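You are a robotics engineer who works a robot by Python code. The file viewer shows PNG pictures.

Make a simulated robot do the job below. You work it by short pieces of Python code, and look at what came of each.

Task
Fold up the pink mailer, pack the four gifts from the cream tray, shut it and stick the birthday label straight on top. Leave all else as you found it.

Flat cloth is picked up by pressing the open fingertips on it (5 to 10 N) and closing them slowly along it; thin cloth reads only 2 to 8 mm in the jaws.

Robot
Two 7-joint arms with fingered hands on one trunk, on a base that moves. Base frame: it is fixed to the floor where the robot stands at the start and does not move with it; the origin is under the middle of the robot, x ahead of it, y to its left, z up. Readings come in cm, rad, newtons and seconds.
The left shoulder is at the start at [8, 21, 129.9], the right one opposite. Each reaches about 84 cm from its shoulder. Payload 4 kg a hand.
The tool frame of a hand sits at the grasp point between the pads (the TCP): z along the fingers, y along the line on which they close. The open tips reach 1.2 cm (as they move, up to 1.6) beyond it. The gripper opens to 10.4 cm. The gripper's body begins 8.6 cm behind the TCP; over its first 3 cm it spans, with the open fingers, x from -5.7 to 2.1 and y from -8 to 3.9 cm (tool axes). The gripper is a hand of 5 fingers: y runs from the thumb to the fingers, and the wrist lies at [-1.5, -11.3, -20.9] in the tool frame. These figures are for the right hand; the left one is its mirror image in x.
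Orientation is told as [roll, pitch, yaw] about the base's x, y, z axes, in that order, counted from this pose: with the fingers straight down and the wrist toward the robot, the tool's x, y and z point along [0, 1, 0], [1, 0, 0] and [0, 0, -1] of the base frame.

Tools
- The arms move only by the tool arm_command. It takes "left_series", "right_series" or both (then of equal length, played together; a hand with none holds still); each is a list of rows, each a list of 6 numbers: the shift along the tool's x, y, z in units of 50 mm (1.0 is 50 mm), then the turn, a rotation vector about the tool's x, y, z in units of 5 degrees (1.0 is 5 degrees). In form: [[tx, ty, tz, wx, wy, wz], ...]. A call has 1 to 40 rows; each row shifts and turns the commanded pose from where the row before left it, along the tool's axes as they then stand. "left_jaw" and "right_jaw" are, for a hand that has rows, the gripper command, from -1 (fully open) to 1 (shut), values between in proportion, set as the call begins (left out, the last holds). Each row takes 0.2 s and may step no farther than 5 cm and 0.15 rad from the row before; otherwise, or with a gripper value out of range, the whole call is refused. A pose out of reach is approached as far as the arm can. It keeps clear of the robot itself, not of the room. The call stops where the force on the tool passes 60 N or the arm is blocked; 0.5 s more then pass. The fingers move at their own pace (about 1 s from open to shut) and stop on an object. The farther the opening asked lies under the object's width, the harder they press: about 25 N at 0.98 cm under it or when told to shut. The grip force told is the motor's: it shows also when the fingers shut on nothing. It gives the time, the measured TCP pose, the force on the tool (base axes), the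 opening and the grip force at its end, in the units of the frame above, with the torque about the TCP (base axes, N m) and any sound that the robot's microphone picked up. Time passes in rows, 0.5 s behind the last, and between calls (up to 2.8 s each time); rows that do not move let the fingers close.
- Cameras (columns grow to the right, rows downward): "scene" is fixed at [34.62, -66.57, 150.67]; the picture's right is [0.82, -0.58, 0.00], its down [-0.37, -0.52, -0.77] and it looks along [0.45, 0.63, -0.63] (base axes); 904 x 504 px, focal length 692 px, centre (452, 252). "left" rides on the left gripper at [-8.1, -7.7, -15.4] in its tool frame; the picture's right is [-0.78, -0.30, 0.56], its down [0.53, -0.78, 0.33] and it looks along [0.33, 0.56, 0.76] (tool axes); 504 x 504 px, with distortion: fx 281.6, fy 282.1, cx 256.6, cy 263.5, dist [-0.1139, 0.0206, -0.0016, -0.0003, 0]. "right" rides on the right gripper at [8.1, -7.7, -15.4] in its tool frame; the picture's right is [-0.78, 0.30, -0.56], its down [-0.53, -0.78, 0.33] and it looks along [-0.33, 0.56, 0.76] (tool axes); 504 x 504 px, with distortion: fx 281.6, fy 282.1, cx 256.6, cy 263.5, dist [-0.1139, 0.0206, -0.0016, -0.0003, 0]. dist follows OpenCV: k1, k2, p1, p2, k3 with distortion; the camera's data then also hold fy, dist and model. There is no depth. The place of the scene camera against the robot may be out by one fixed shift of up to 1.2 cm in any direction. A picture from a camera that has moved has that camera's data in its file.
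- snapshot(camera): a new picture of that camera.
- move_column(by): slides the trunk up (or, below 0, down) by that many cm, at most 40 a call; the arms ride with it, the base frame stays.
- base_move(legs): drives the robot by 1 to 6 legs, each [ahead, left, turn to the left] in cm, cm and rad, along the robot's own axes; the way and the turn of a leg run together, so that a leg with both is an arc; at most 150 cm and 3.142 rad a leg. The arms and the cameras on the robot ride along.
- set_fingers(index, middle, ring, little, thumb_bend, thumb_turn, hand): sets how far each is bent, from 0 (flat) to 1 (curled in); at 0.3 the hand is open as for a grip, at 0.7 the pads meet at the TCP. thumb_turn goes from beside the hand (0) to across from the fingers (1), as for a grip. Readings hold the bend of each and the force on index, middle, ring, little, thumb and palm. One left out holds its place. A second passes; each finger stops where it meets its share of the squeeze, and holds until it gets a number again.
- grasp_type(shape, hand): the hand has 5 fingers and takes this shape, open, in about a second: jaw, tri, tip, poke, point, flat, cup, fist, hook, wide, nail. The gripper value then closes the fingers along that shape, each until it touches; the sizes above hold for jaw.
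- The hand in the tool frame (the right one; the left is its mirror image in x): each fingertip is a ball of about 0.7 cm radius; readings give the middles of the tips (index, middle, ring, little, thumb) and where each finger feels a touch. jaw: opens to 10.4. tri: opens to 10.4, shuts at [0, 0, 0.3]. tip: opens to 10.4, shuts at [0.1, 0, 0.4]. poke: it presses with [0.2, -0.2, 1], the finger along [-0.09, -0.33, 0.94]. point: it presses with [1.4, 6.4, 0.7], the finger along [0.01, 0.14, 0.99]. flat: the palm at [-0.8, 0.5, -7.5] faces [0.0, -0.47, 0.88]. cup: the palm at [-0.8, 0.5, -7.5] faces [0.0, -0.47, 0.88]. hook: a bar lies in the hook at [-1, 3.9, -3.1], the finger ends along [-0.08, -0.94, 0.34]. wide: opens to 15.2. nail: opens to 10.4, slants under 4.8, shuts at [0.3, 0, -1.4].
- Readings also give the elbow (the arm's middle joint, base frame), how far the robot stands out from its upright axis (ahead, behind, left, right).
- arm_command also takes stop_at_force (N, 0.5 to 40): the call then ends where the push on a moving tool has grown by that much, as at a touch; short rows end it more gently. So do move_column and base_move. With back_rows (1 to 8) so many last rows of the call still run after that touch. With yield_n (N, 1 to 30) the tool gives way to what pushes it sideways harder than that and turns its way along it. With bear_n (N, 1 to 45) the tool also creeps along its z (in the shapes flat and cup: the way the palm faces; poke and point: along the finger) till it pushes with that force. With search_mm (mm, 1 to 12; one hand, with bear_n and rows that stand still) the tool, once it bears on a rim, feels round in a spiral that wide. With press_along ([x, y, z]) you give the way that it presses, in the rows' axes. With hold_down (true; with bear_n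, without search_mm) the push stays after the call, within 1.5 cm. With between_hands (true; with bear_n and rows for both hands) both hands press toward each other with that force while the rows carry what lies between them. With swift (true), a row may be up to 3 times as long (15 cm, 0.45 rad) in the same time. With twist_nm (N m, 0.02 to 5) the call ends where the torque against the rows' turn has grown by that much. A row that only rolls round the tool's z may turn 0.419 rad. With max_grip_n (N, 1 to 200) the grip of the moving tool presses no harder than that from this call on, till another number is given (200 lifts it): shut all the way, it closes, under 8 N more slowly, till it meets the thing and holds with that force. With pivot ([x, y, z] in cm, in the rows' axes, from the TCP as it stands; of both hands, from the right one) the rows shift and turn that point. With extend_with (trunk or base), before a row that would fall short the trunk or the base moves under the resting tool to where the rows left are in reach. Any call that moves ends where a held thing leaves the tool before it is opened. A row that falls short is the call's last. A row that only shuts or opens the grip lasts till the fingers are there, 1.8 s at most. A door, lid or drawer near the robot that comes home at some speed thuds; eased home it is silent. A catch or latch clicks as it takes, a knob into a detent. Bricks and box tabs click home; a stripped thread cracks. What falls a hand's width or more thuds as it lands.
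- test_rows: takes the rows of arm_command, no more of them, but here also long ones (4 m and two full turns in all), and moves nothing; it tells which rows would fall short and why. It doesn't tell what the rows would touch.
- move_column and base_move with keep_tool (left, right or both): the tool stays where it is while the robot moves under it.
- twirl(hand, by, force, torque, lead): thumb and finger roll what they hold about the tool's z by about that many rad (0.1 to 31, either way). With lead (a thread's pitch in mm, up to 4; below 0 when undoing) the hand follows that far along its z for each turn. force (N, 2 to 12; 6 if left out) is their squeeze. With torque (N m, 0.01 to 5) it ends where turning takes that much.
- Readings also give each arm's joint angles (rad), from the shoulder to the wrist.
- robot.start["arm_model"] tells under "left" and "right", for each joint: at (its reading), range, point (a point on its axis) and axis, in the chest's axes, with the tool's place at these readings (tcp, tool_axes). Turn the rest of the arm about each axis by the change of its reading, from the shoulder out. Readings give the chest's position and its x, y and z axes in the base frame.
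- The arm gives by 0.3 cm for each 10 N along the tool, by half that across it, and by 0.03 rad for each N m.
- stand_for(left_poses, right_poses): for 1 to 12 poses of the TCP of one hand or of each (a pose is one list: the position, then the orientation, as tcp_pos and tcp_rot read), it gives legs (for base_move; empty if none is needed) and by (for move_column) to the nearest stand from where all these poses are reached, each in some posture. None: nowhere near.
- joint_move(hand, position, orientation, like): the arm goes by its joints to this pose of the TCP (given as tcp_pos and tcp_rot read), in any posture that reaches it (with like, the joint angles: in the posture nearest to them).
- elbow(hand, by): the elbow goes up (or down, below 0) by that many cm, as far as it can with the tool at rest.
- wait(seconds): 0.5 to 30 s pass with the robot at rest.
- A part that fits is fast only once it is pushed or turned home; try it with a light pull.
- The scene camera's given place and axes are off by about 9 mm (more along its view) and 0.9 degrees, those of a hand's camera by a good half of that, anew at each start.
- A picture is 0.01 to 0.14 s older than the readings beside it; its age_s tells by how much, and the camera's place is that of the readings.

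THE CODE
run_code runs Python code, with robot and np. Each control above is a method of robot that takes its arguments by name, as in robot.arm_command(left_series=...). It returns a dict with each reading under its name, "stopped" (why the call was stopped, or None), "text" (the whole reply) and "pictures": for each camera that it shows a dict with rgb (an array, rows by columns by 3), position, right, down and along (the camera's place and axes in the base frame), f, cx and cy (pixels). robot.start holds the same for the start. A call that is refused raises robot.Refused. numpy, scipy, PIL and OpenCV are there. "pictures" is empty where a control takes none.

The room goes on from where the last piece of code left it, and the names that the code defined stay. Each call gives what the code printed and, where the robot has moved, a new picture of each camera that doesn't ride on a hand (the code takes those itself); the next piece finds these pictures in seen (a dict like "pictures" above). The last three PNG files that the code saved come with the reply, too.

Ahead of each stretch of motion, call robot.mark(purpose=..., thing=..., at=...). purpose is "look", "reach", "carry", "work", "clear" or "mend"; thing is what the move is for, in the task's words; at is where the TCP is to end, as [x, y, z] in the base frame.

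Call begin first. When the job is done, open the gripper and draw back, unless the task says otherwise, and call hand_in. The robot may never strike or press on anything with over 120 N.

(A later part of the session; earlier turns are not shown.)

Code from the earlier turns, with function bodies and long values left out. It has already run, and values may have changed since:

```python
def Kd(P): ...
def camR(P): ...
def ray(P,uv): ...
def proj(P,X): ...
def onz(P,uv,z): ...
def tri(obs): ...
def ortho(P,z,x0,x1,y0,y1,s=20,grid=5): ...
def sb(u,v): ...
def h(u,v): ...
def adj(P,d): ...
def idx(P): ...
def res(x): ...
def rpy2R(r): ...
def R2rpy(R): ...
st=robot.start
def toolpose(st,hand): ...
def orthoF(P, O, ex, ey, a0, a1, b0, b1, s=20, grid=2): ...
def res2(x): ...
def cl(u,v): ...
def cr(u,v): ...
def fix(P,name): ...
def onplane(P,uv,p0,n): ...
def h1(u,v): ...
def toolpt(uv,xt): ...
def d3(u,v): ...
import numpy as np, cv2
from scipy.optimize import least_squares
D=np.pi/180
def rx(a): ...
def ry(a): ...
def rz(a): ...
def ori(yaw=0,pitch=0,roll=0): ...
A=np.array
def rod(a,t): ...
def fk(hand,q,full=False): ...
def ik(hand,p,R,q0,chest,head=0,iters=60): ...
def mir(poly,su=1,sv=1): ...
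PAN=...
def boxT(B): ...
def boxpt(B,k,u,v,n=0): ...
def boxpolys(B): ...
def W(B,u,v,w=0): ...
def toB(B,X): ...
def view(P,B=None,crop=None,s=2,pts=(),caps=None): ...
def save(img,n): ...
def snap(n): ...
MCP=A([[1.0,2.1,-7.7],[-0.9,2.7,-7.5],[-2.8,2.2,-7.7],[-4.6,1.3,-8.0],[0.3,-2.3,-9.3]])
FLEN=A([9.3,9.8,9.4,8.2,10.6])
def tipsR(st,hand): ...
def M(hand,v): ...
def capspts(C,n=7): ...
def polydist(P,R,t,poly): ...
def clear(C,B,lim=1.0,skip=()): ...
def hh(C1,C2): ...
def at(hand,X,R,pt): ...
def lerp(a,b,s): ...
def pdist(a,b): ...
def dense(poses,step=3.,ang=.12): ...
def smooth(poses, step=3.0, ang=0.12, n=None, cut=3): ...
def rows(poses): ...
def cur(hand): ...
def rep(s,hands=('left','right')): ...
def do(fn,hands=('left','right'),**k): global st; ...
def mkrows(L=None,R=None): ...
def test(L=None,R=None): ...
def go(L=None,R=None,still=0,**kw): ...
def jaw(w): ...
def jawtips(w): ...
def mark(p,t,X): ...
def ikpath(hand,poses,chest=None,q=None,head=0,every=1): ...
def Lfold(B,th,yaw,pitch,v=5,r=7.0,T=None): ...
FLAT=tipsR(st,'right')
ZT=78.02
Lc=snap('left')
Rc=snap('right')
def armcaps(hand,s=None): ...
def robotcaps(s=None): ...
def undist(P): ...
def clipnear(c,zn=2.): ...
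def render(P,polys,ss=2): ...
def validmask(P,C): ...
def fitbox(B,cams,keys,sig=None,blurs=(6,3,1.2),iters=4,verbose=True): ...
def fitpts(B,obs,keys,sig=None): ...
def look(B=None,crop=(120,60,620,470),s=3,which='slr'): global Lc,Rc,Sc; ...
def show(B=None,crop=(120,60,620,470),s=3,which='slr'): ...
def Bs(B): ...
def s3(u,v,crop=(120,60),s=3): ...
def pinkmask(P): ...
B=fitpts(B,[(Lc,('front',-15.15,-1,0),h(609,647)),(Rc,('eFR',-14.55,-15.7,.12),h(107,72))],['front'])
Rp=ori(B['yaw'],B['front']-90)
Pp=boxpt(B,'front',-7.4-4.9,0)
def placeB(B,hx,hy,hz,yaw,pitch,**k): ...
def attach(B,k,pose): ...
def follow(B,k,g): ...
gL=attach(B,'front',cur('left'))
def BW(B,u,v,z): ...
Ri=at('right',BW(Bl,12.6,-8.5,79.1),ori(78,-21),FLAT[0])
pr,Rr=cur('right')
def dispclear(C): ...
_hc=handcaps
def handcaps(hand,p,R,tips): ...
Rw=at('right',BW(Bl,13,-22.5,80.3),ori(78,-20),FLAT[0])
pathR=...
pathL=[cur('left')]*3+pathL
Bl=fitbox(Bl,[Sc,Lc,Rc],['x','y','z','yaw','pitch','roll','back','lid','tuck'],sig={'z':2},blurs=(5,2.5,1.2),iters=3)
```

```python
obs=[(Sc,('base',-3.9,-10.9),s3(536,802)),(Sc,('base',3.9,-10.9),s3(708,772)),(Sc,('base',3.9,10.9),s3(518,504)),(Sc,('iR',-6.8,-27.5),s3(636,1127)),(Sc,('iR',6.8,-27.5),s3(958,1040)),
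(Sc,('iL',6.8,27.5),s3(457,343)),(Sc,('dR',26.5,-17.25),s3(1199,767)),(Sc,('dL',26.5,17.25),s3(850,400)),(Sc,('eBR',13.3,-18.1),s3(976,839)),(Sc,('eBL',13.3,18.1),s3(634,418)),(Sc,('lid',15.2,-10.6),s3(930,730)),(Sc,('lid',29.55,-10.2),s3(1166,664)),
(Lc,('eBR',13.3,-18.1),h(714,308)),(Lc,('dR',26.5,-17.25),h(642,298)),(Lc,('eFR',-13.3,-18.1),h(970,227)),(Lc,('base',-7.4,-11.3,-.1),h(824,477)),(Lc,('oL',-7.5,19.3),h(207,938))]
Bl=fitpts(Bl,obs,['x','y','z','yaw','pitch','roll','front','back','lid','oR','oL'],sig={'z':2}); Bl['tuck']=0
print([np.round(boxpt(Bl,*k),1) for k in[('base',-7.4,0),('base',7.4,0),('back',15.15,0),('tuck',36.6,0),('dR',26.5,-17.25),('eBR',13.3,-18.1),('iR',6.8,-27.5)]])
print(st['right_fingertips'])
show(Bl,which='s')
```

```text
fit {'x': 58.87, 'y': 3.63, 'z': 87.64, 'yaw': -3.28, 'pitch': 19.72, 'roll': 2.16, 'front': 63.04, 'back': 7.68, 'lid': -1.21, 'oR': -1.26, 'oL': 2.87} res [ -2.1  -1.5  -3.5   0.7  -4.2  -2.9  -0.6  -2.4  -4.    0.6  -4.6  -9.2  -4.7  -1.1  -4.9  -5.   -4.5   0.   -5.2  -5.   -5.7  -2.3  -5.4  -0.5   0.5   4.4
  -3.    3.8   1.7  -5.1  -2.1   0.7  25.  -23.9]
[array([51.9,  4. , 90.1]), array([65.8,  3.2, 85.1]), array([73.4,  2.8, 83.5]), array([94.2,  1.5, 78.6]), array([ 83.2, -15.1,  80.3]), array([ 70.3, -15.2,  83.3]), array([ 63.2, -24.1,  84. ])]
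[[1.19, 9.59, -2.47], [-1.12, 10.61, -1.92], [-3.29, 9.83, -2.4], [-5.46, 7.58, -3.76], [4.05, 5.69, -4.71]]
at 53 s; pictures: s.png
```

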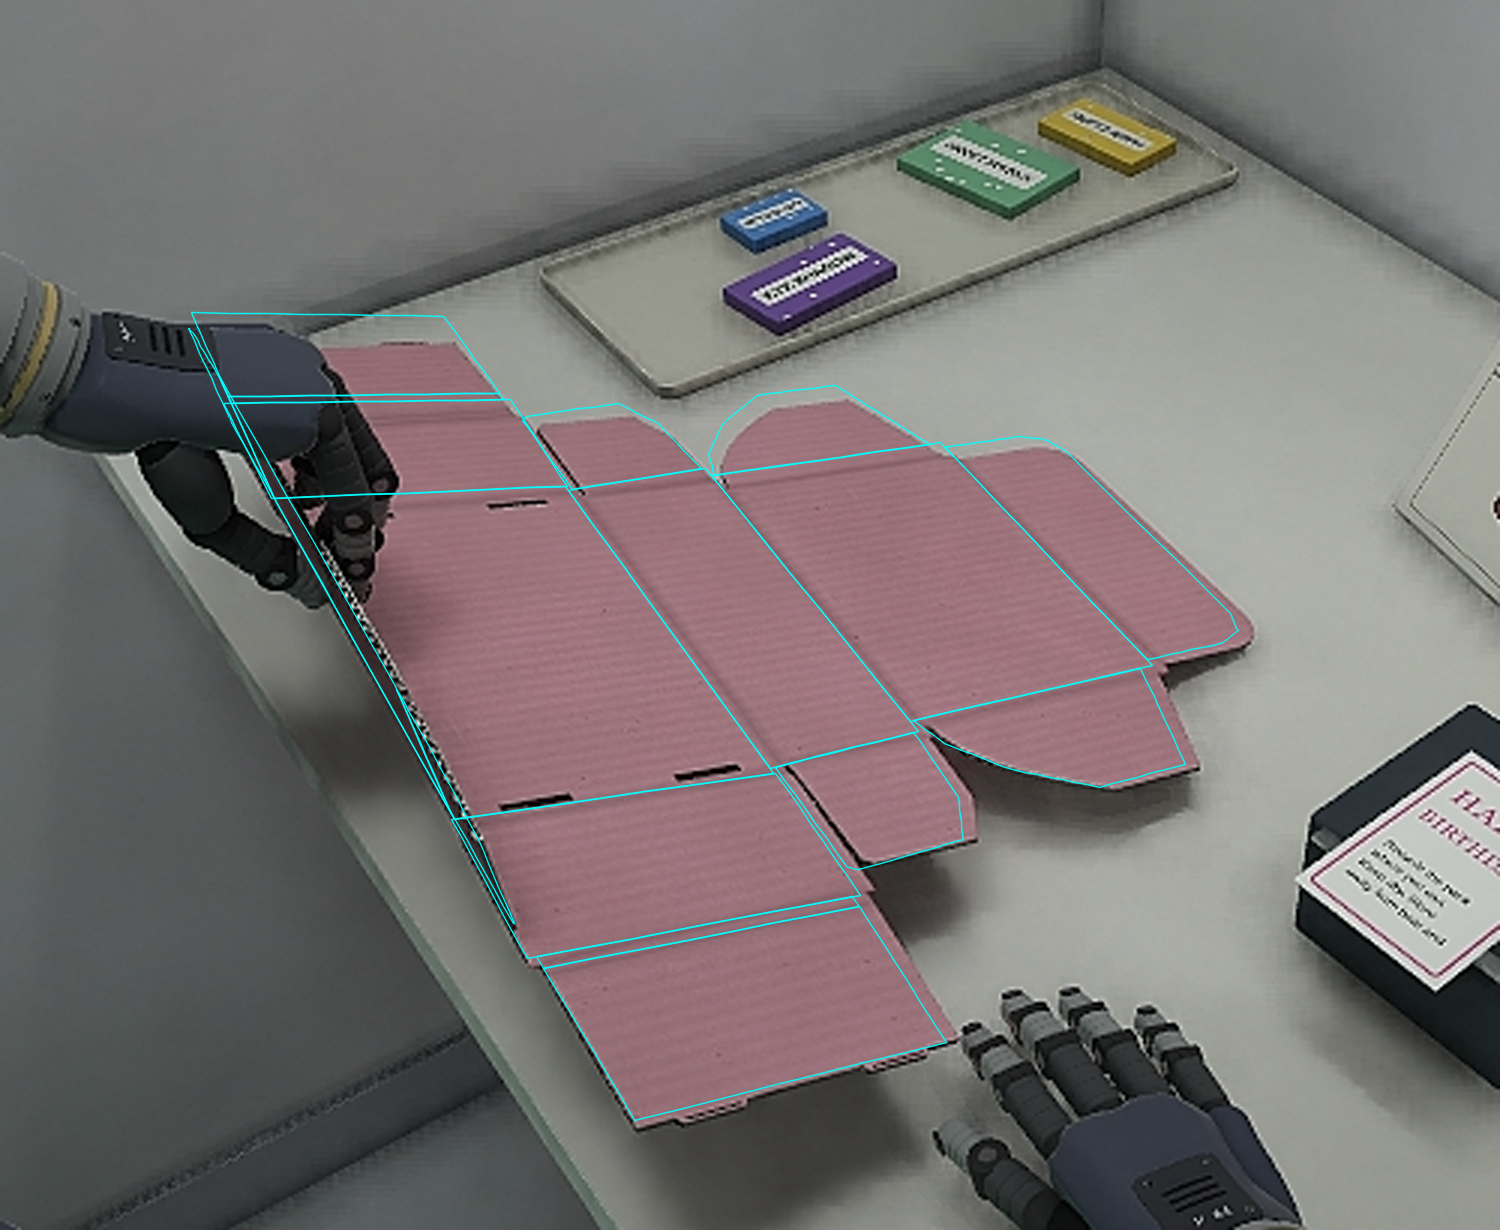

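```python
Bl=fitpts(Bl,obs[:-1],['x','y','z','yaw','pitch','roll','front','back','lid','oR','oL'],sig={'z':2})
print([np.round(boxpt(Bl,*k),1) for k in[('base',-7.4,0),('base',7.4,0),('back',15.15,0),('tuck',36.6,0),('dR',26.5,-17.25),('eBR',13.3,-18.1),('iR',6.8,-27.5)]])
MCP[:4]=[[1.0,1.5,-7.0],[-1.0,2.0,-6.8],[-2.9,1.5,-7.0],[-4.7,0.4,-7.4]]
FLEN[:4]=[9.4,9.85,9.5,8.1]
pr,Rr=cur('right'); save(view(Sc,None,(400,370,640,504),6,caps=handcaps('right',pr,Rr,FLAT)),'o1.png')
def fori(yaw,inc,roll,fd=A([0,.875,.485])):
    # finger direction given by yaw and inclination below horizontal; roll about the finger
    p0=np.degrees(np.arctan2(fd[2],fd[1])); R=ori(yaw,inc-p0); ax=R@fd/np.linalg.norm(fd); return rod(ax,roll*D)@R
def dists(C,b,keys,n=9):
    P,r,nm=capspts(C,n); T=boxT(b); out={}
    for k in keys:
        R,t=T[k]; d=polydist(P,R,t,PAN[k][3])-r-.1; out[k]=(d,((P-t)@R)[:,2])
    return out,P,r,nm
from scipy.optimize import minimize
def strokepose(b,T,nom,r=5.8,v=-8.8,x0=None):
    def mk(x): return at('right',boxpt(b,'back',7.4+r,v,-.8-x[3]),fori(b['yaw']+x[0],x[1],x[2]),T[0])
    def f(x):
        C=handcaps('right',*mk(x),T); dd,P,rr,nm=dists(C,b,['back','eBR','dR','lid','oR','iR']); res=[(A(x[:3])-nom)/[8,8,12],[x[3]*3]]
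        for k,(d,s_) in dd.items():
            sd=np.where((s_>0)&(d+rr+.1<np.abs(s_)+1e-6)&(k not in('oR','iR')),-np.abs(s_)-rr,d); res.append(np.minimum(sd-(0 if k=='back' else .15),0)*6)
        res.append(np.minimum(P[:,2]-rr-ZT-.25,0)*8); res.append([min(dispclear(C)[0]-1.5,0)*3])
        return np.concatenate(res)
    s=least_squares(f,x0 if x0 is not None else np.r_[nom,0],diff_step=1e-3); return mk(s.x),s.x
B2=placeB(B,49.3,3.3,78.15,-4,0,front=74)
x_=None
for th in(17,25,35,45):
    b=dict(B2,back=th); po,x_=strokepose(b,FLAT,A([90,8,-th*.8]),x0=x_); C=handcaps('right',*po,FLAT)
    print(th,np.round(x_,1),clear(C,b,.6),dispclear(C)); ikpath('right',[po])
```

```text
fit {'x': 59.26, 'y': 3.33, 'z': 87.22, 'yaw': -4.34, 'pitch': 16.29, 'roll': 0.19, 'front': 65.76, 'back': 0.9, 'lid': 2.72, 'oR': -2.68, 'oL': -0.42} res [ 1.   0.4  0.4  0.3  0.7 -0.1  0.5  0.4 -0.3 -0.4  0.3  0.   0.3 -0.2  0.1  0.  -0.2  0.1 -0.1 -0.1 -1.5 -0.6 -0.4  1.1  1.1 -0.1 -1.7 -0.3  0.3 -1.  -0.8
  1.5]
[array([52.2,  3.9, 89.3]), array([66.3,  2.8, 85.1]), array([73.8,  2.2, 83.1]), array([94.7,  0.6, 78.4]), array([ 83.5, -15.8,  80.5]), array([ 70.6, -15.7,  83.5]), array([ 63.5, -24.5,  84.5])]
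17 [106.9   1.7  -6.9   0.2] [('back', 'idx2', 0.09), ('lid', 'mid2', 0.32), ('eBR', 'thumb2', -0.39), ('dR', 'palm', -0.51), ('table', 'wrist', -0.17)] (-2.4, 'wrist')
0 e 8.42 q [ 0.21  1.24  0.11  0.05  0.9  -1.56 -2.29] elb [ 45. -27. 100.] wr [ 74. -33.  94.]
25 [103.6  -0.5 -15.8   0.2] [('back', 'idx2', 0.12), ('lid', 'mid3', 0.22), ('eBR', 'thumb2', -0.06), ('dR', 'palm', -0.02), ('table', 'thumb1', 0.05)] (-0.0, 'wrist')
0 e 5.05 q [ 0.23  1.19  0.17  0.05  0.93 -1.56 -2.39] elb [ 45. -27.  98.] wr [ 73. -34.  90.]
35 [100.4   0.6 -28.5   0.3] [('back', 'idx2', 0.23), ('lid', 'mid3', 0.26), ('eBR', 'thumb2', 0.12), ('dR', 'palm', 0.15), ('table', 'cam', 0.24)] (2.0, 'wrist')
0 e 0.02 q [ 0.23  1.09  0.2   0.14  0.98 -1.58 -2.48] elb [ 43. -26.  96.] wr [ 71. -34.  87.]
45 [100.    1.9 -39.1   0.2] [('back', 'mid3', 0.18), ('lid', 'mid3', 0.17), ('eBR', 'thumb2', 0.13), ('dR', 'palm', 0.16), ('table', 'cam', 0.24)] (3.3, 'wrist')
0 e 0.03 q [ 0.2   0.93  0.2   0.48  1.04 -1.62 -2.5 ] elb [ 41. -25.  92.] wr [ 69. -34.  89.]
at 53 s; pictures: o1.png
```

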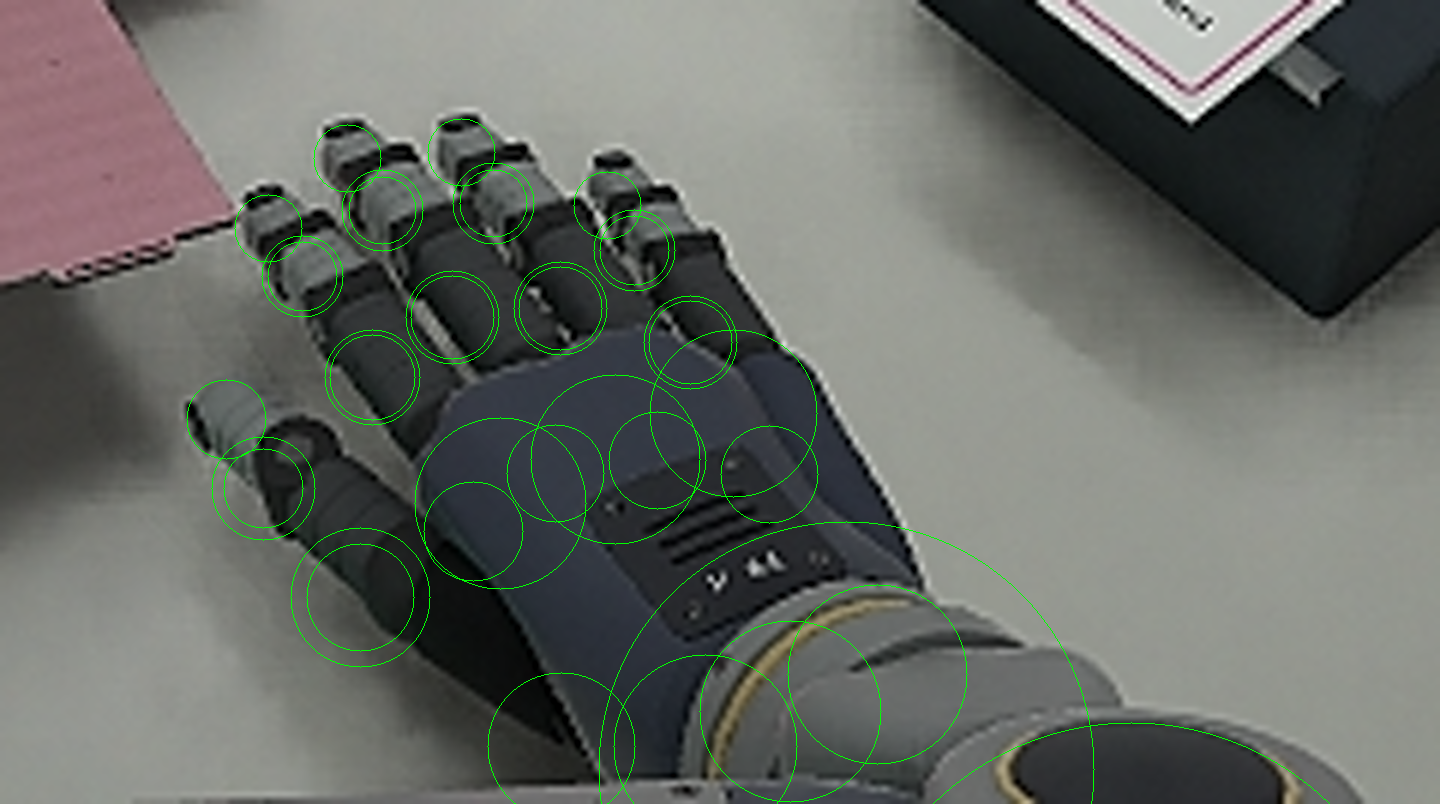

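```python
def shoulder(hand): return A(st['chest position'])+A(st['chest axes']).T@A([7.7,21 if hand=='left' else -21,0])
def wristpt(hand,po): return po[0]+po[1]@M(hand,[-1.5,-11.3,-20.9])
def strokepose(b,T,nom,r=5.8,v=-8.8,x0=None):
    def mk(x): return at('right',boxpt(b,'back',7.4+r,v,-.8-x[3]),fori(b['yaw']+x[0],x[1],x[2]),T[0])
    def f(x):
        po=mk(x); C=handcaps('right',*po,T); dd,P,rr,nm=dists(C,b,['back','eBR','dR','lid','oR','iR']); res=[(A(x[:3])-nom)/[8,8,12],[x[3]*3]]
        for k,(d,s_) in dd.items():
            sd=np.where((s_>0)&(d+rr+.1<np.abs(s_)+1e-6)&(k not in('oR','iR')),-np.abs(s_)-rr,d); res.append(np.minimum(sd,0)*6)
        res.append(np.minimum(P[:,2]-rr-ZT-.5,0)*8); res.append([min(dispclear(C)[0]-2,0)*3,max(np.linalg.norm(wristpt('right',po)-shoulder('right'))-57.5,0)*2])
        return np.concatenate(res)
    s=least_squares(f,x0 if x0 is not None else np.r_[nom,0],diff_step=1e-3); return mk(s.x),s.x
B2=placeB(B,48.8,3.3,78.15,-4,0,front=76)
x_=None; RP={}
for th in(35,45,55,65):
    b=dict(B2,back=th,eBR=8,dR=6); po,x_=strokepose(b,FLAT,A([92,8,-th*.7]),x0=x_); C=handcaps('right',*po,FLAT); RP[th]=po
    print(th,np.round(x_,1),clear(C,b,.6),dispclear(C),clear(C,Bl,.6)); ikpath('right',[po])
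LF=FLAT.copy(); LF[4]=[0,-6.3,0]
for pt in(10,14):
    Lh=at('left',W(B2,3.2,3,.6),ori(B2['yaw']-5,pt,0),LF[1]); C=handcaps('left',*Lh,LF)
    print(pt,[clear(C,dict(B2,back=th),1,skip=['base']) for th in(120,128,135)]); ikpath('left',[Lh])
```

```text
35 [ 95.6   3.1 -26.8   0.2] [('back', 'idx2', 0.0), ('lid', 'mid2', 0.23), ('eBR', 'thumb2', 0.01), ('dR', 'mid2', 0.25)] (4.0, 'wrist') [('back', 'ring2', -0.5), ('lid', 'ring2', -0.07), ('eBR', 'ring1', -0.79), ('dR', 'lit2', -0.08)]
0 e 0.0 q [ 0.18  0.89  0.24  0.55  0.94 -1.63 -2.27] elb [ 40. -25.  91.] wr [ 69. -34.  89.]
45 [ 96.2   4.1 -35.2   0.2] [('back', 'idx2', 0.0), ('lid', 'mid2', 0.27), ('eBR', 'thumb2', 0.01), ('dR', 'mid2', 0.3)] (4.9, 'wrist') [('back', 'ring2', -0.2), ('eBR', 'mid1', -0.84)]
0 e 0.0 q [ 0.17  0.83  0.24  0.69  0.98 -1.64 -2.34] elb [ 39. -24.  90.] wr [ 67. -34.  90.]
55 [ 96.6   5.3 -43.7   0.1] [('back', 'idx2', 0.01), ('lid', 'mid2', 0.31), ('eBR', 'thumb3', -0.0), ('dR', 'mid2', 0.36)] (6.2, 'wrist') [('back', 'mid2', -0.87), ('eBR', 'mid2', -0.92), ('oR', 'palm', 0.42)]
0 e 0.01 q [ 0.16  0.77  0.23  0.83  1.03 -1.64 -2.41] elb [ 38. -24.  88.] wr [ 66. -34.  91.]
65 [ 97.    6.2 -51.8   0.1] [('back', 'idx2', 0.02), ('lid', 'mid2', 0.36), ('eBR', 'thumb3', -0.01), ('dR', 'mid2', 0.44)] (7.5, 'wrist') [('back', 'mid3', -0.68), ('eBR', 'idx1', -0.58), ('oR', 'palm', -0.37), ('sR', 'palm', -0.06), ('iR', 'palm', 0.03)]
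0 e 0.0 q [ 0.16  0.72  0.21  0.94  1.08 -1.63 -2.49] elb [ 36. -24.  87.] wr [ 65. -33.  92.]
10 [[('front', 'thumb1', -0.37), ('table', 'mid3', 0.01)], [('front', 'thumb1', -0.37), ('tuck', 'wrist', -0.29), ('table', 'mid3', 0.01)], [('front', 'thumb1', -0.37), ('lid', 'wrist', -1.52), ('tuck', 'wrist', -3.73), ('table', 'mid3', 0.01)]]
0 e 0.01 q [-0.29  0.19 -0.21  2.04 -0.12 -1.78  0.3 ] elb [22. 20. 81.] wr [ 41.   9. 101.]
14 [[('front', 'thumb1', -0.08), ('table', 'mid3', 0.01)], [('front', 'thumb1', -0.08), ('lid', 'wrist', -0.29), ('tuck', 'wrist', -2.04), ('table', 'mid3', 0.01)], [('front', 'thumb1', -0.08), ('lid', 'wrist', -2.67), ('tuck', 'wrist', -4.18), ('table', 'mid3', 0.01)]]
0 e 0.0 q [-0.35  0.26 -0.13  2.   -0.09 -1.88  0.28] elb [24. 19. 82.] wr [ 43.   9. 102.]
at 53 s; pictures: none, as the robot has not moved
```

```python
gL=attach(Bl,'front',cur('left'))
Bd=placeB(B,48.8,3.3,78.1,-4,-10,front=89)
pathL=smooth([cur('left'),follow(Bd,'front',gL)],step=1.5,ang=.06)
e1=at('right',[68.8,-17,79.9],fori(83,8,0),FLAT[0]); e2=at('right',[68.8,-7.5,79.9],fori(88,5,-10),FLAT[0])
pathR=smooth([cur('right'),e1,e2],step=2.2,ang=.08,cut=1)
for po in pathR: C=handcaps('right',*po,FLAT); print(clear(C,Bl,.7),dispclear(C))
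n1=len(pathR)-1
pathR+= [lerp(e2,RP[35],s) for s in(.15,.35,.55,.75,.9,1)]
pathL=[cur('left')]*n1+pathL
print(len(pathL),len(pathR),pathL[-1][0])
test(L=pathL,R=pathR)
mark('reach','back wall of the pink mailer',RP[35][0])
go(L=pathL,R=pathR,still=2)
look(Bd)
```

```text
[] (6.1, 'lit3')
[] (5.5, 'lit3')
[] (4.5, 'lit3')
[] (3.8, 'lit2')
[] (3.3, 'lit2')
[] (3.3, 'lit1')
[] (3.5, 'palm')
[] (3.8, 'palm')
[] (4.0, 'palm')
[('dR', 'lit2', 0.4)] (4.0, 'wrist')
[('eBR', 'palm', 0.39), ('dR', 'lit2', 0.32)] (3.8, 'wrist')
21 17 [47.9   3.46 82.79]
TEST: every row is in reach
left fingertips at the last pose, as now bent (base frame): [[48.3, 2.8, 82.6], [48.5, 4.7, 82.6], [48.6, 6.2, 82.9], [48.6, 7.7, 84.0], [47.2, 3.6, 82.4]]
right fingertips at the last pose, as now bent (base frame): [[68.1, -7.0, 80.7], [70.1, -5.7, 81.6], [72.1, -6.5, 82.7], [74.1, -9.0, 83.9], [65.7, -11.6, 79.7]]
t 57.6 stopped: None
  left p [47.65, 3.74, 82.82] rpy [  0.5 -15.3 -13.8] F [-0.4, -1.1, 1.7] w 0.0 ff [9.7, 6.2, 2.7, 0.0, 18.0, 0.1] elb [13.53, 23.98, 81.52] q [-0.44 -0.12 -0.26  2.29 -0.4  -1.33  0.37]
  right p [72.53, -14.3, 75.4] rpy [-29.2 -22.6 105.7] F [0.1, -0.1, -0.7] w 0.0 ff [0.0, 0.1, 0.1, 0.0, 0.0, 0.7] elb [39.67, -25.8, 90.41] q [ 0.22  0.88  0.07  0.56  1.09 -1.6  -2.24]
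  > left_mean force: [0.29, -0.54, 1.84]
  > left_touch: [[-0.83, 0.02, 0.39], [0.94, -0.25, 0.42], [2.7, -0.35, 0.01], -, [-0.02, -0.33, 0.19]]
  > right_mean force: [-0.09, 0.0, -0.53]
  > left joints allow a turn about the tool's z of: [4.712, -1.047]
  > right joints allow a turn about the tool's z of: [5.061, -0.873]
  err left [-0.25  0.28  0.03] 0.2
  err right [-0.04  0.07 -0.14] 0.4
at 58 s; pictures: scene, s.png, l.png, r.png
```

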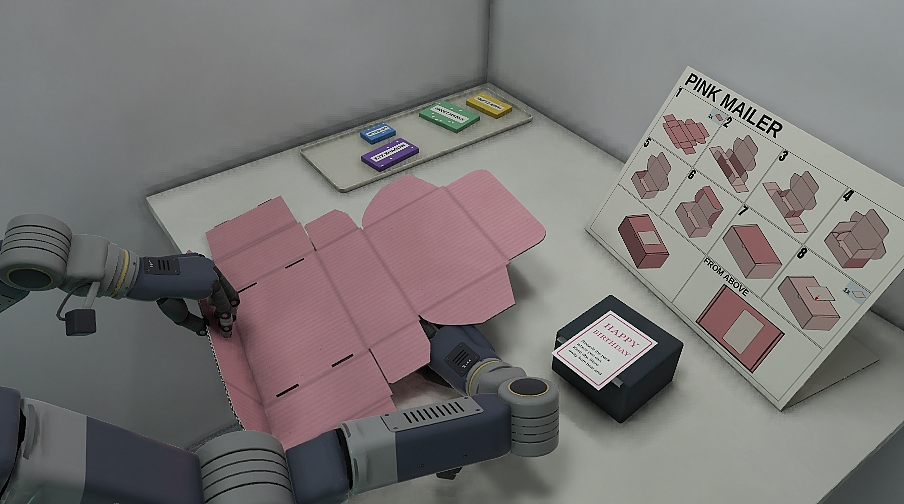

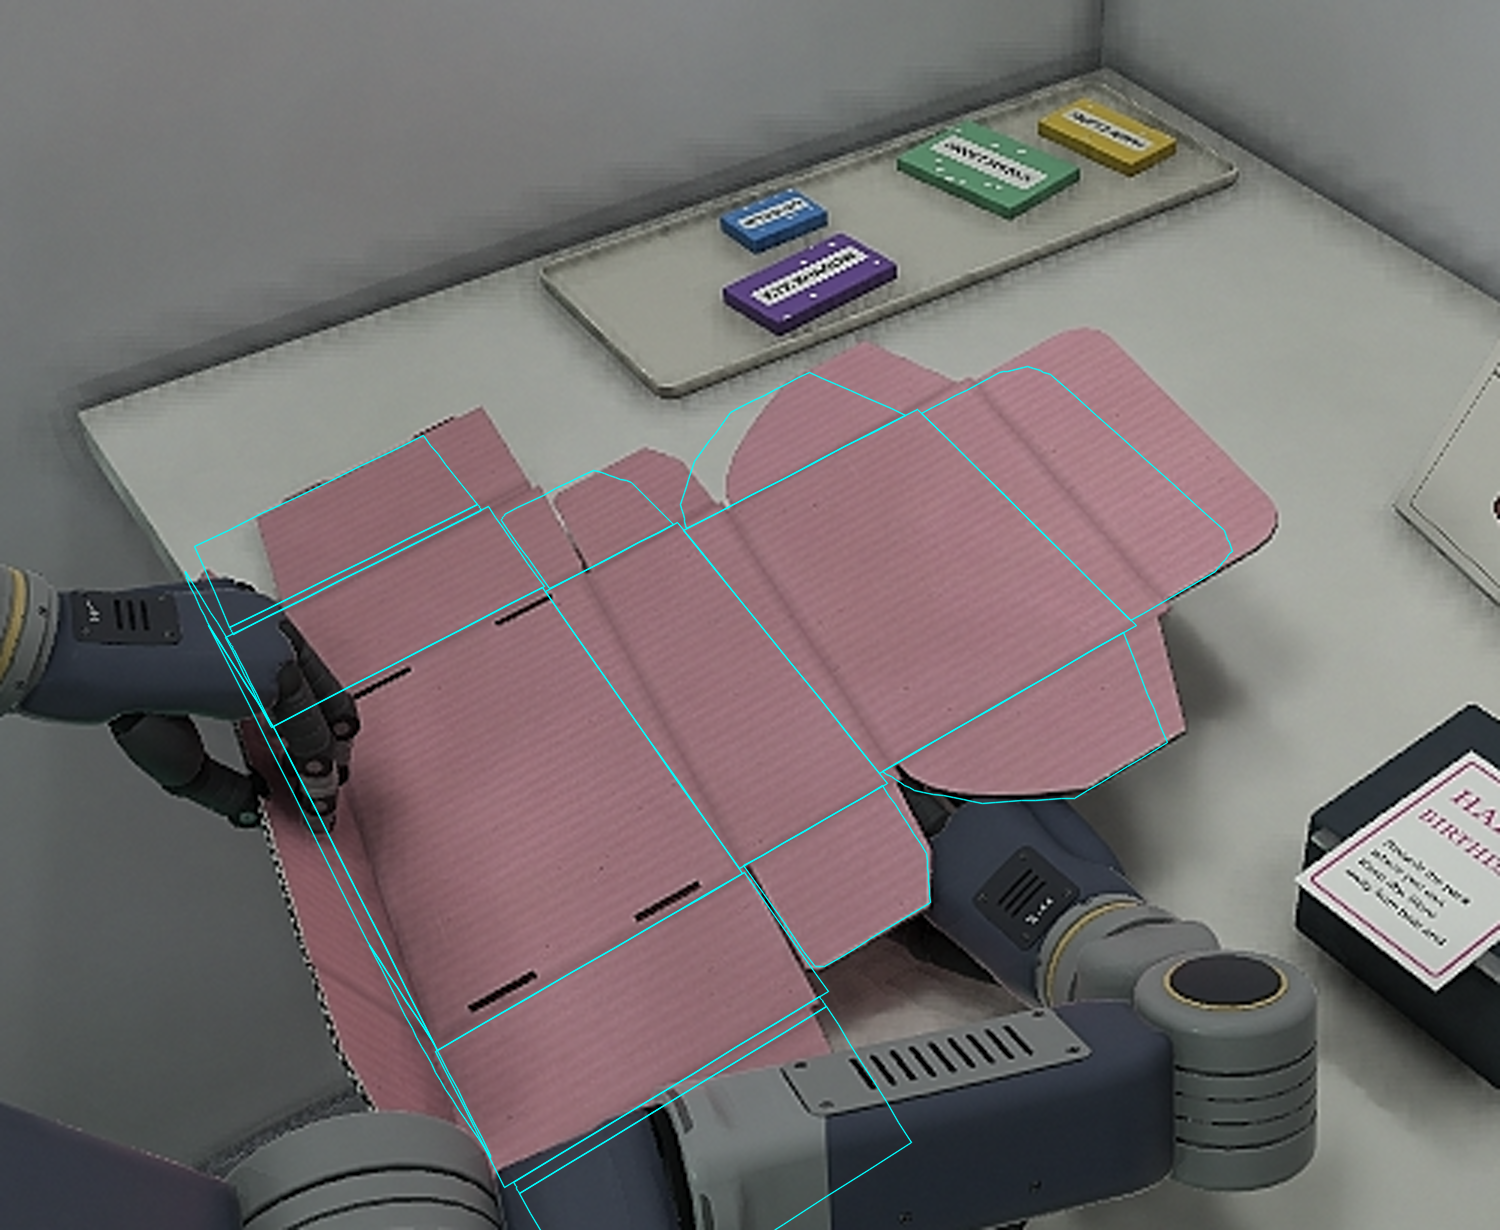

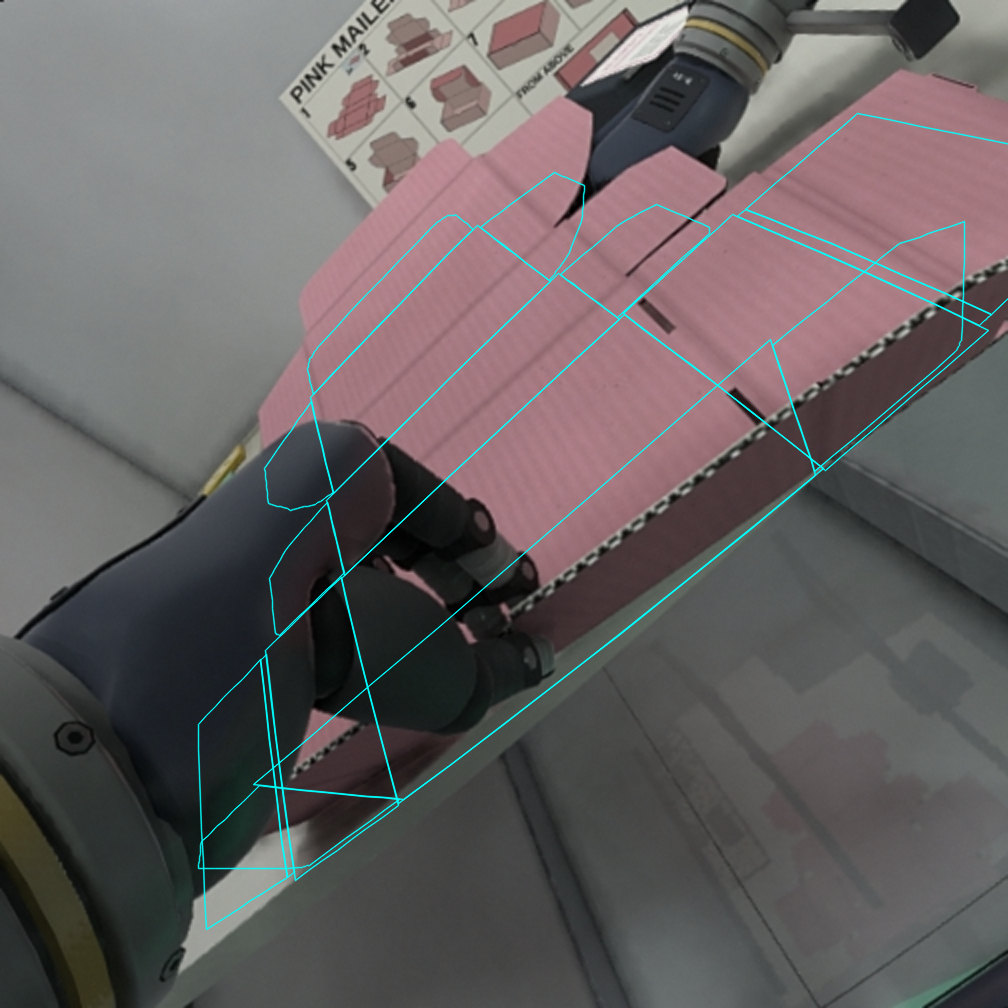

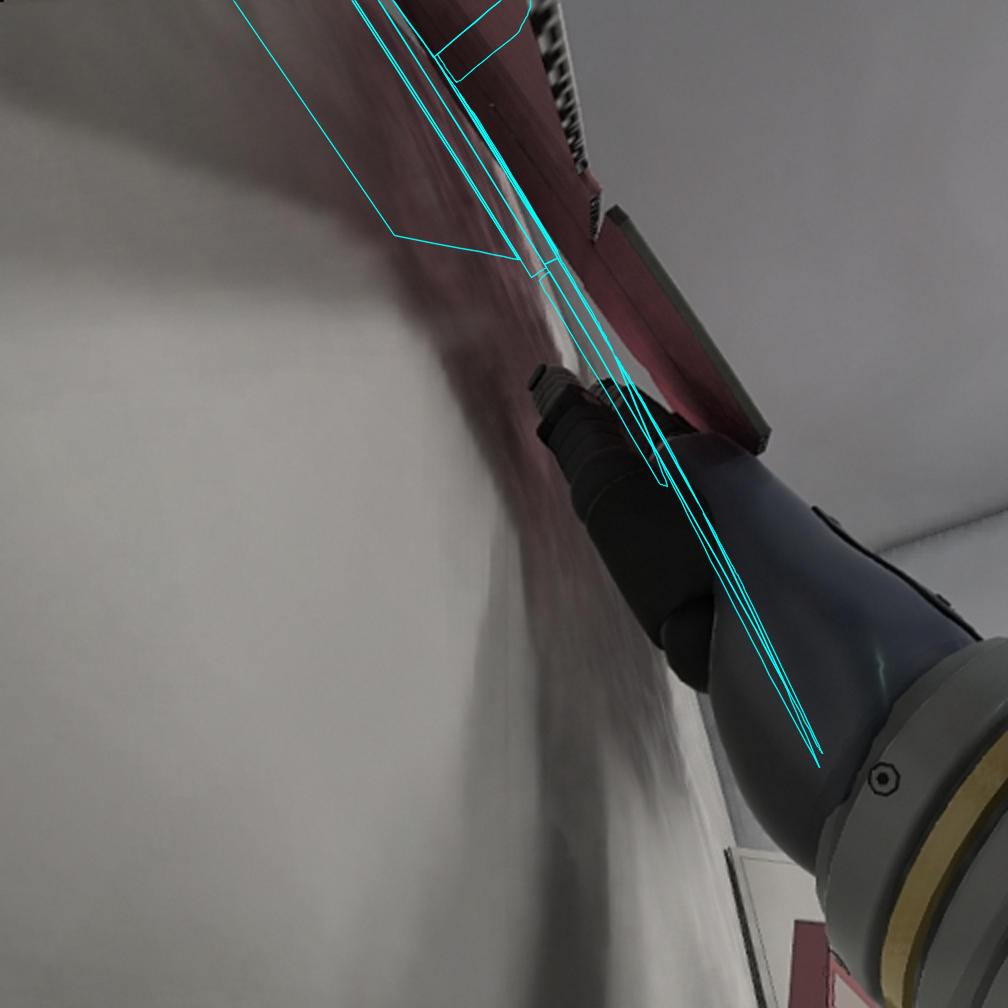

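```python
obs=[(Sc,('base',-3.9,-10.9),s3(503,992)),(Sc,('base',3.9,-10.9),s3(668,902)),(Sc,('base',3.9,10.9),s3(523,610)),(Sc,('base',-3.9,10.9),s3(383,684)),(Sc,('iL',-6.8,27.5),s3(258,517)),(Sc,('iL',6.8,27.5),s3(483,407)),
(Sc,('dR',26.5,-17.25),s3(1186,729)),(Sc,('dL',26.5,17.25),s3(866,341)),(Sc,('eBR',13.3,-18.1),s3(930,902)),(Sc,('eBL',13.3,18.1),s3(646,447)),(Sc,('lid',15.2,-10.6),s3(897,767)),(Sc,('lid',29.55,-10.2),s3(1170,608)),
(Lc,('eBR',13.3,-18.1),h(672,146)),(Lc,('dR',26.5,-17.25),h(565,96)),(Lc,('base',3.9,-10.9),h(657,316)),(Lc,('iR',6.8,-27.5),h(898,69)),(Rc,('eBR',13.3,-18.1),h(767,440)),(Lc,('front',-15.15,-11.3),h(815,394))]
Bd=fitpts(Bd,obs,['x','y','z','yaw','pitch','roll','front','back','lid','oR','oL','eBR'],sig={'z':2})
print([np.round(boxpt(Bd,*k),1) for k in[('base',-7.4,-11.5),('base',-7.4,11.5),('base',7.4,0),('iR',-6.8,-27.5),('iL',-6.8,27.5),('iL',6.8,27.5)]])
pr,Rr=cur('right'); Rb,tb=boxT(Bd)['back']; print((pr+FLAT@Rr.T-tb)@Rb)
show(Bd,which='sl')
```

```text
fit {'x': 57.09, 'y': 1.96, 'z': 80.16, 'yaw': -9.53, 'pitch': -15.46, 'roll': -1.23, 'front': 76.26, 'back': 2.11, 'lid': -2.13, 'oR': -2.25, 'oL': 3.9, 'eBR': -2.28} res [ 2.   0.1  1.1 -0.3  2.2  0.3  2.1  0.4  1.2  0.1  0.7 -1.3  0.4  1.6  0.8  0.4 -0.1  1.1  0.6  0.2 -0.9 -0.6 -1.2 -0.9 -1.1  1.4 -2.2  0.8 -1.4 -0.5 -1.5
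  0.1 -1.5 -2.9  2.  -1.9]
[array([48.1, -8.2, 78.4]), array([52. , 14.5, 77.9]), array([64.1,  0.8, 82.1]), array([ 46.1, -24.1,  78.3]), array([55. , 30.2, 78.8]), array([68. , 28. , 82.5])]
[[ 11.91  -6.79  -3.27]
 [ 13.85  -5.37  -2.69]
 [ 16.18  -5.79  -2.42]
 [ 18.8   -7.85  -2.42]
 [ 10.07 -11.88  -3.8 ]]
at 58 s; pictures: s.png, l.png
```

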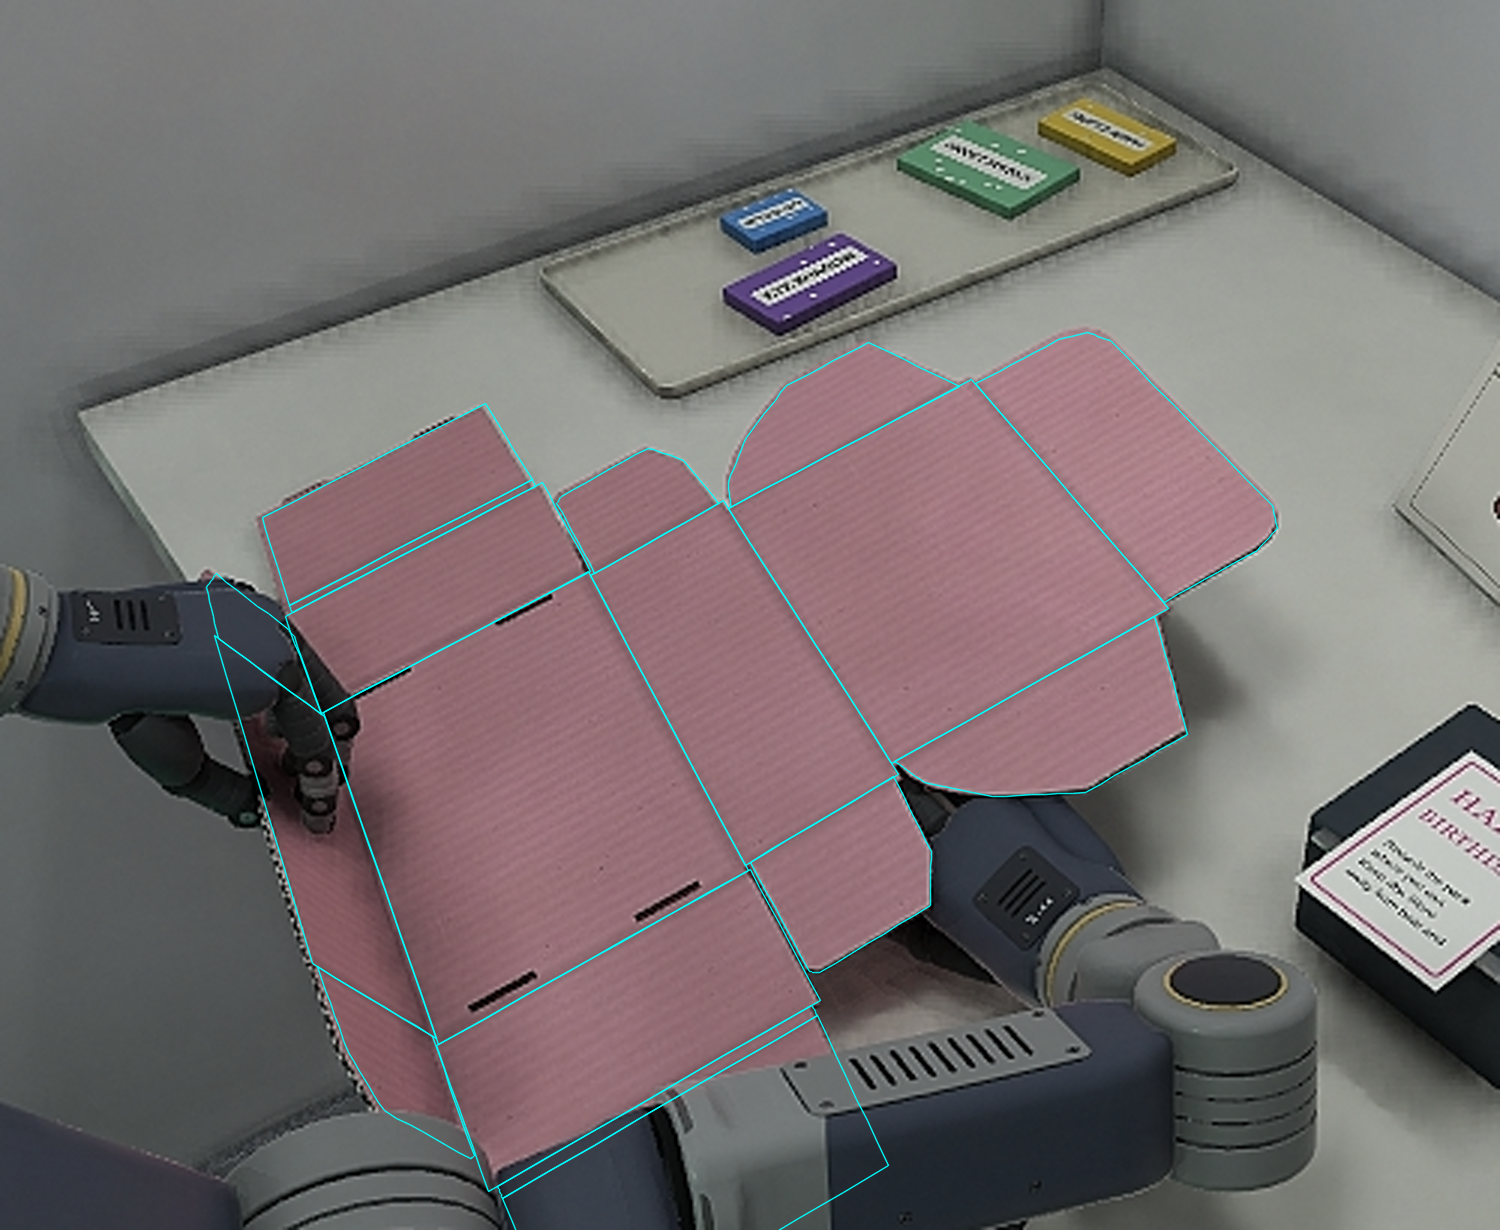

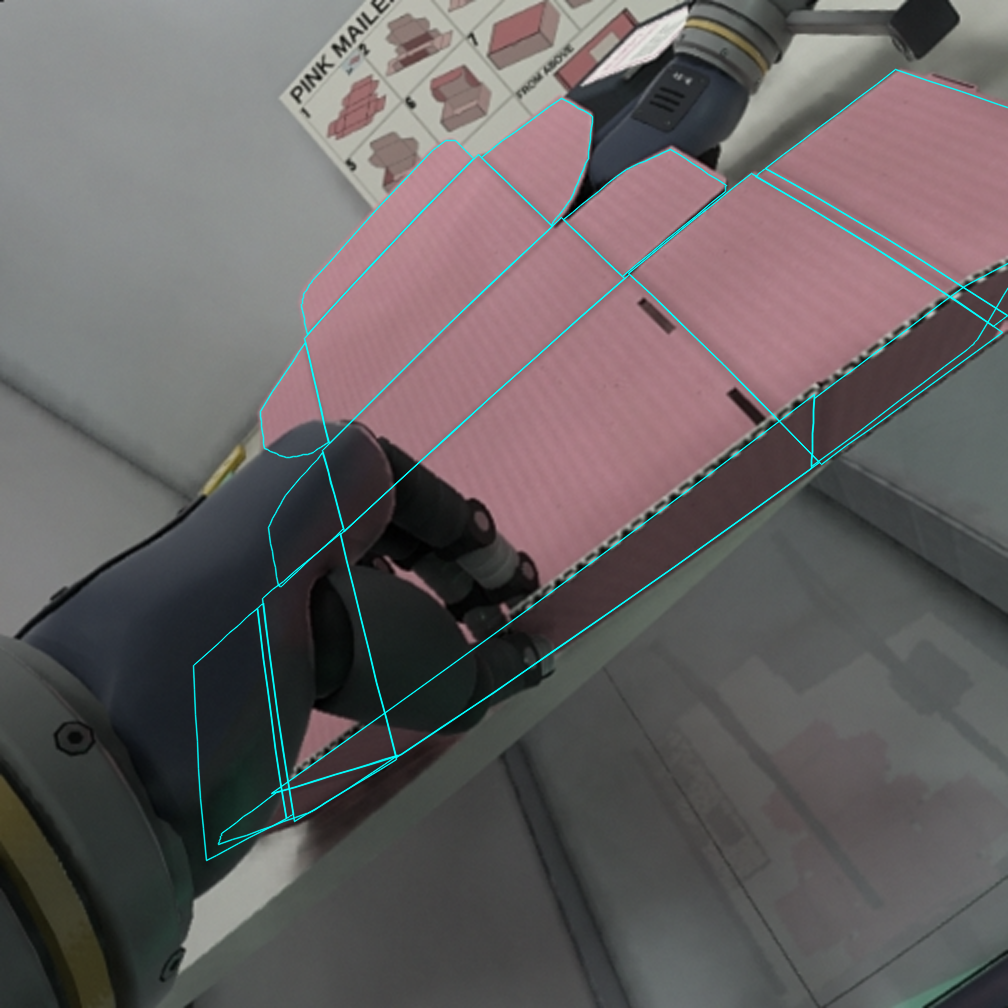

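```python
B2=placeB(B,50.05,3.15,78.15,-9.5,0,front=76)
mark('reach','base of the pink mailer',at('left',W(B2,3.2,3,.6),ori(-14,12),LF[1])[0])
do('set_fingers',hand='left',index=0,middle=0,ring=0,little=0,thumb_bend=.22,hands=['left'])
print(st['left_fingertips'],st['left_bend'],st['right_finger forces'])
look(Bd,which='sl')
```

```text
t 58.9 stopped: None
  left p [47.73, 3.65, 82.84] rpy [  0.2 -15.  -13.8] F [-0.1, -0.4, 0.0] w 8.23 ff [0.1, 0.1, 0.0, 0.0, 0.0, 0.1] elb [13.53, 23.98, 81.52] q [-0.44 -0.12 -0.26  2.29 -0.4  -1.33  0.37]
  > left_mean force: [0.18, -0.43, 0.25]
  > right_mean force: [0.04, -0.1, -0.42]
[[-0.74, 3.2, 0.84], [0.99, 3.48, 1.09], [2.73, 3.31, 0.64], [4.83, 3.13, -1.0], [1.42, -6.21, -0.2]] [0.47, 0.45, 0.48, 0.51, 0.3, 1.0] [0.0, 0.1, 0.0, 0.0, 0.0, 0.4]
at 59 s; pictures: scene, s.png, l.png
```

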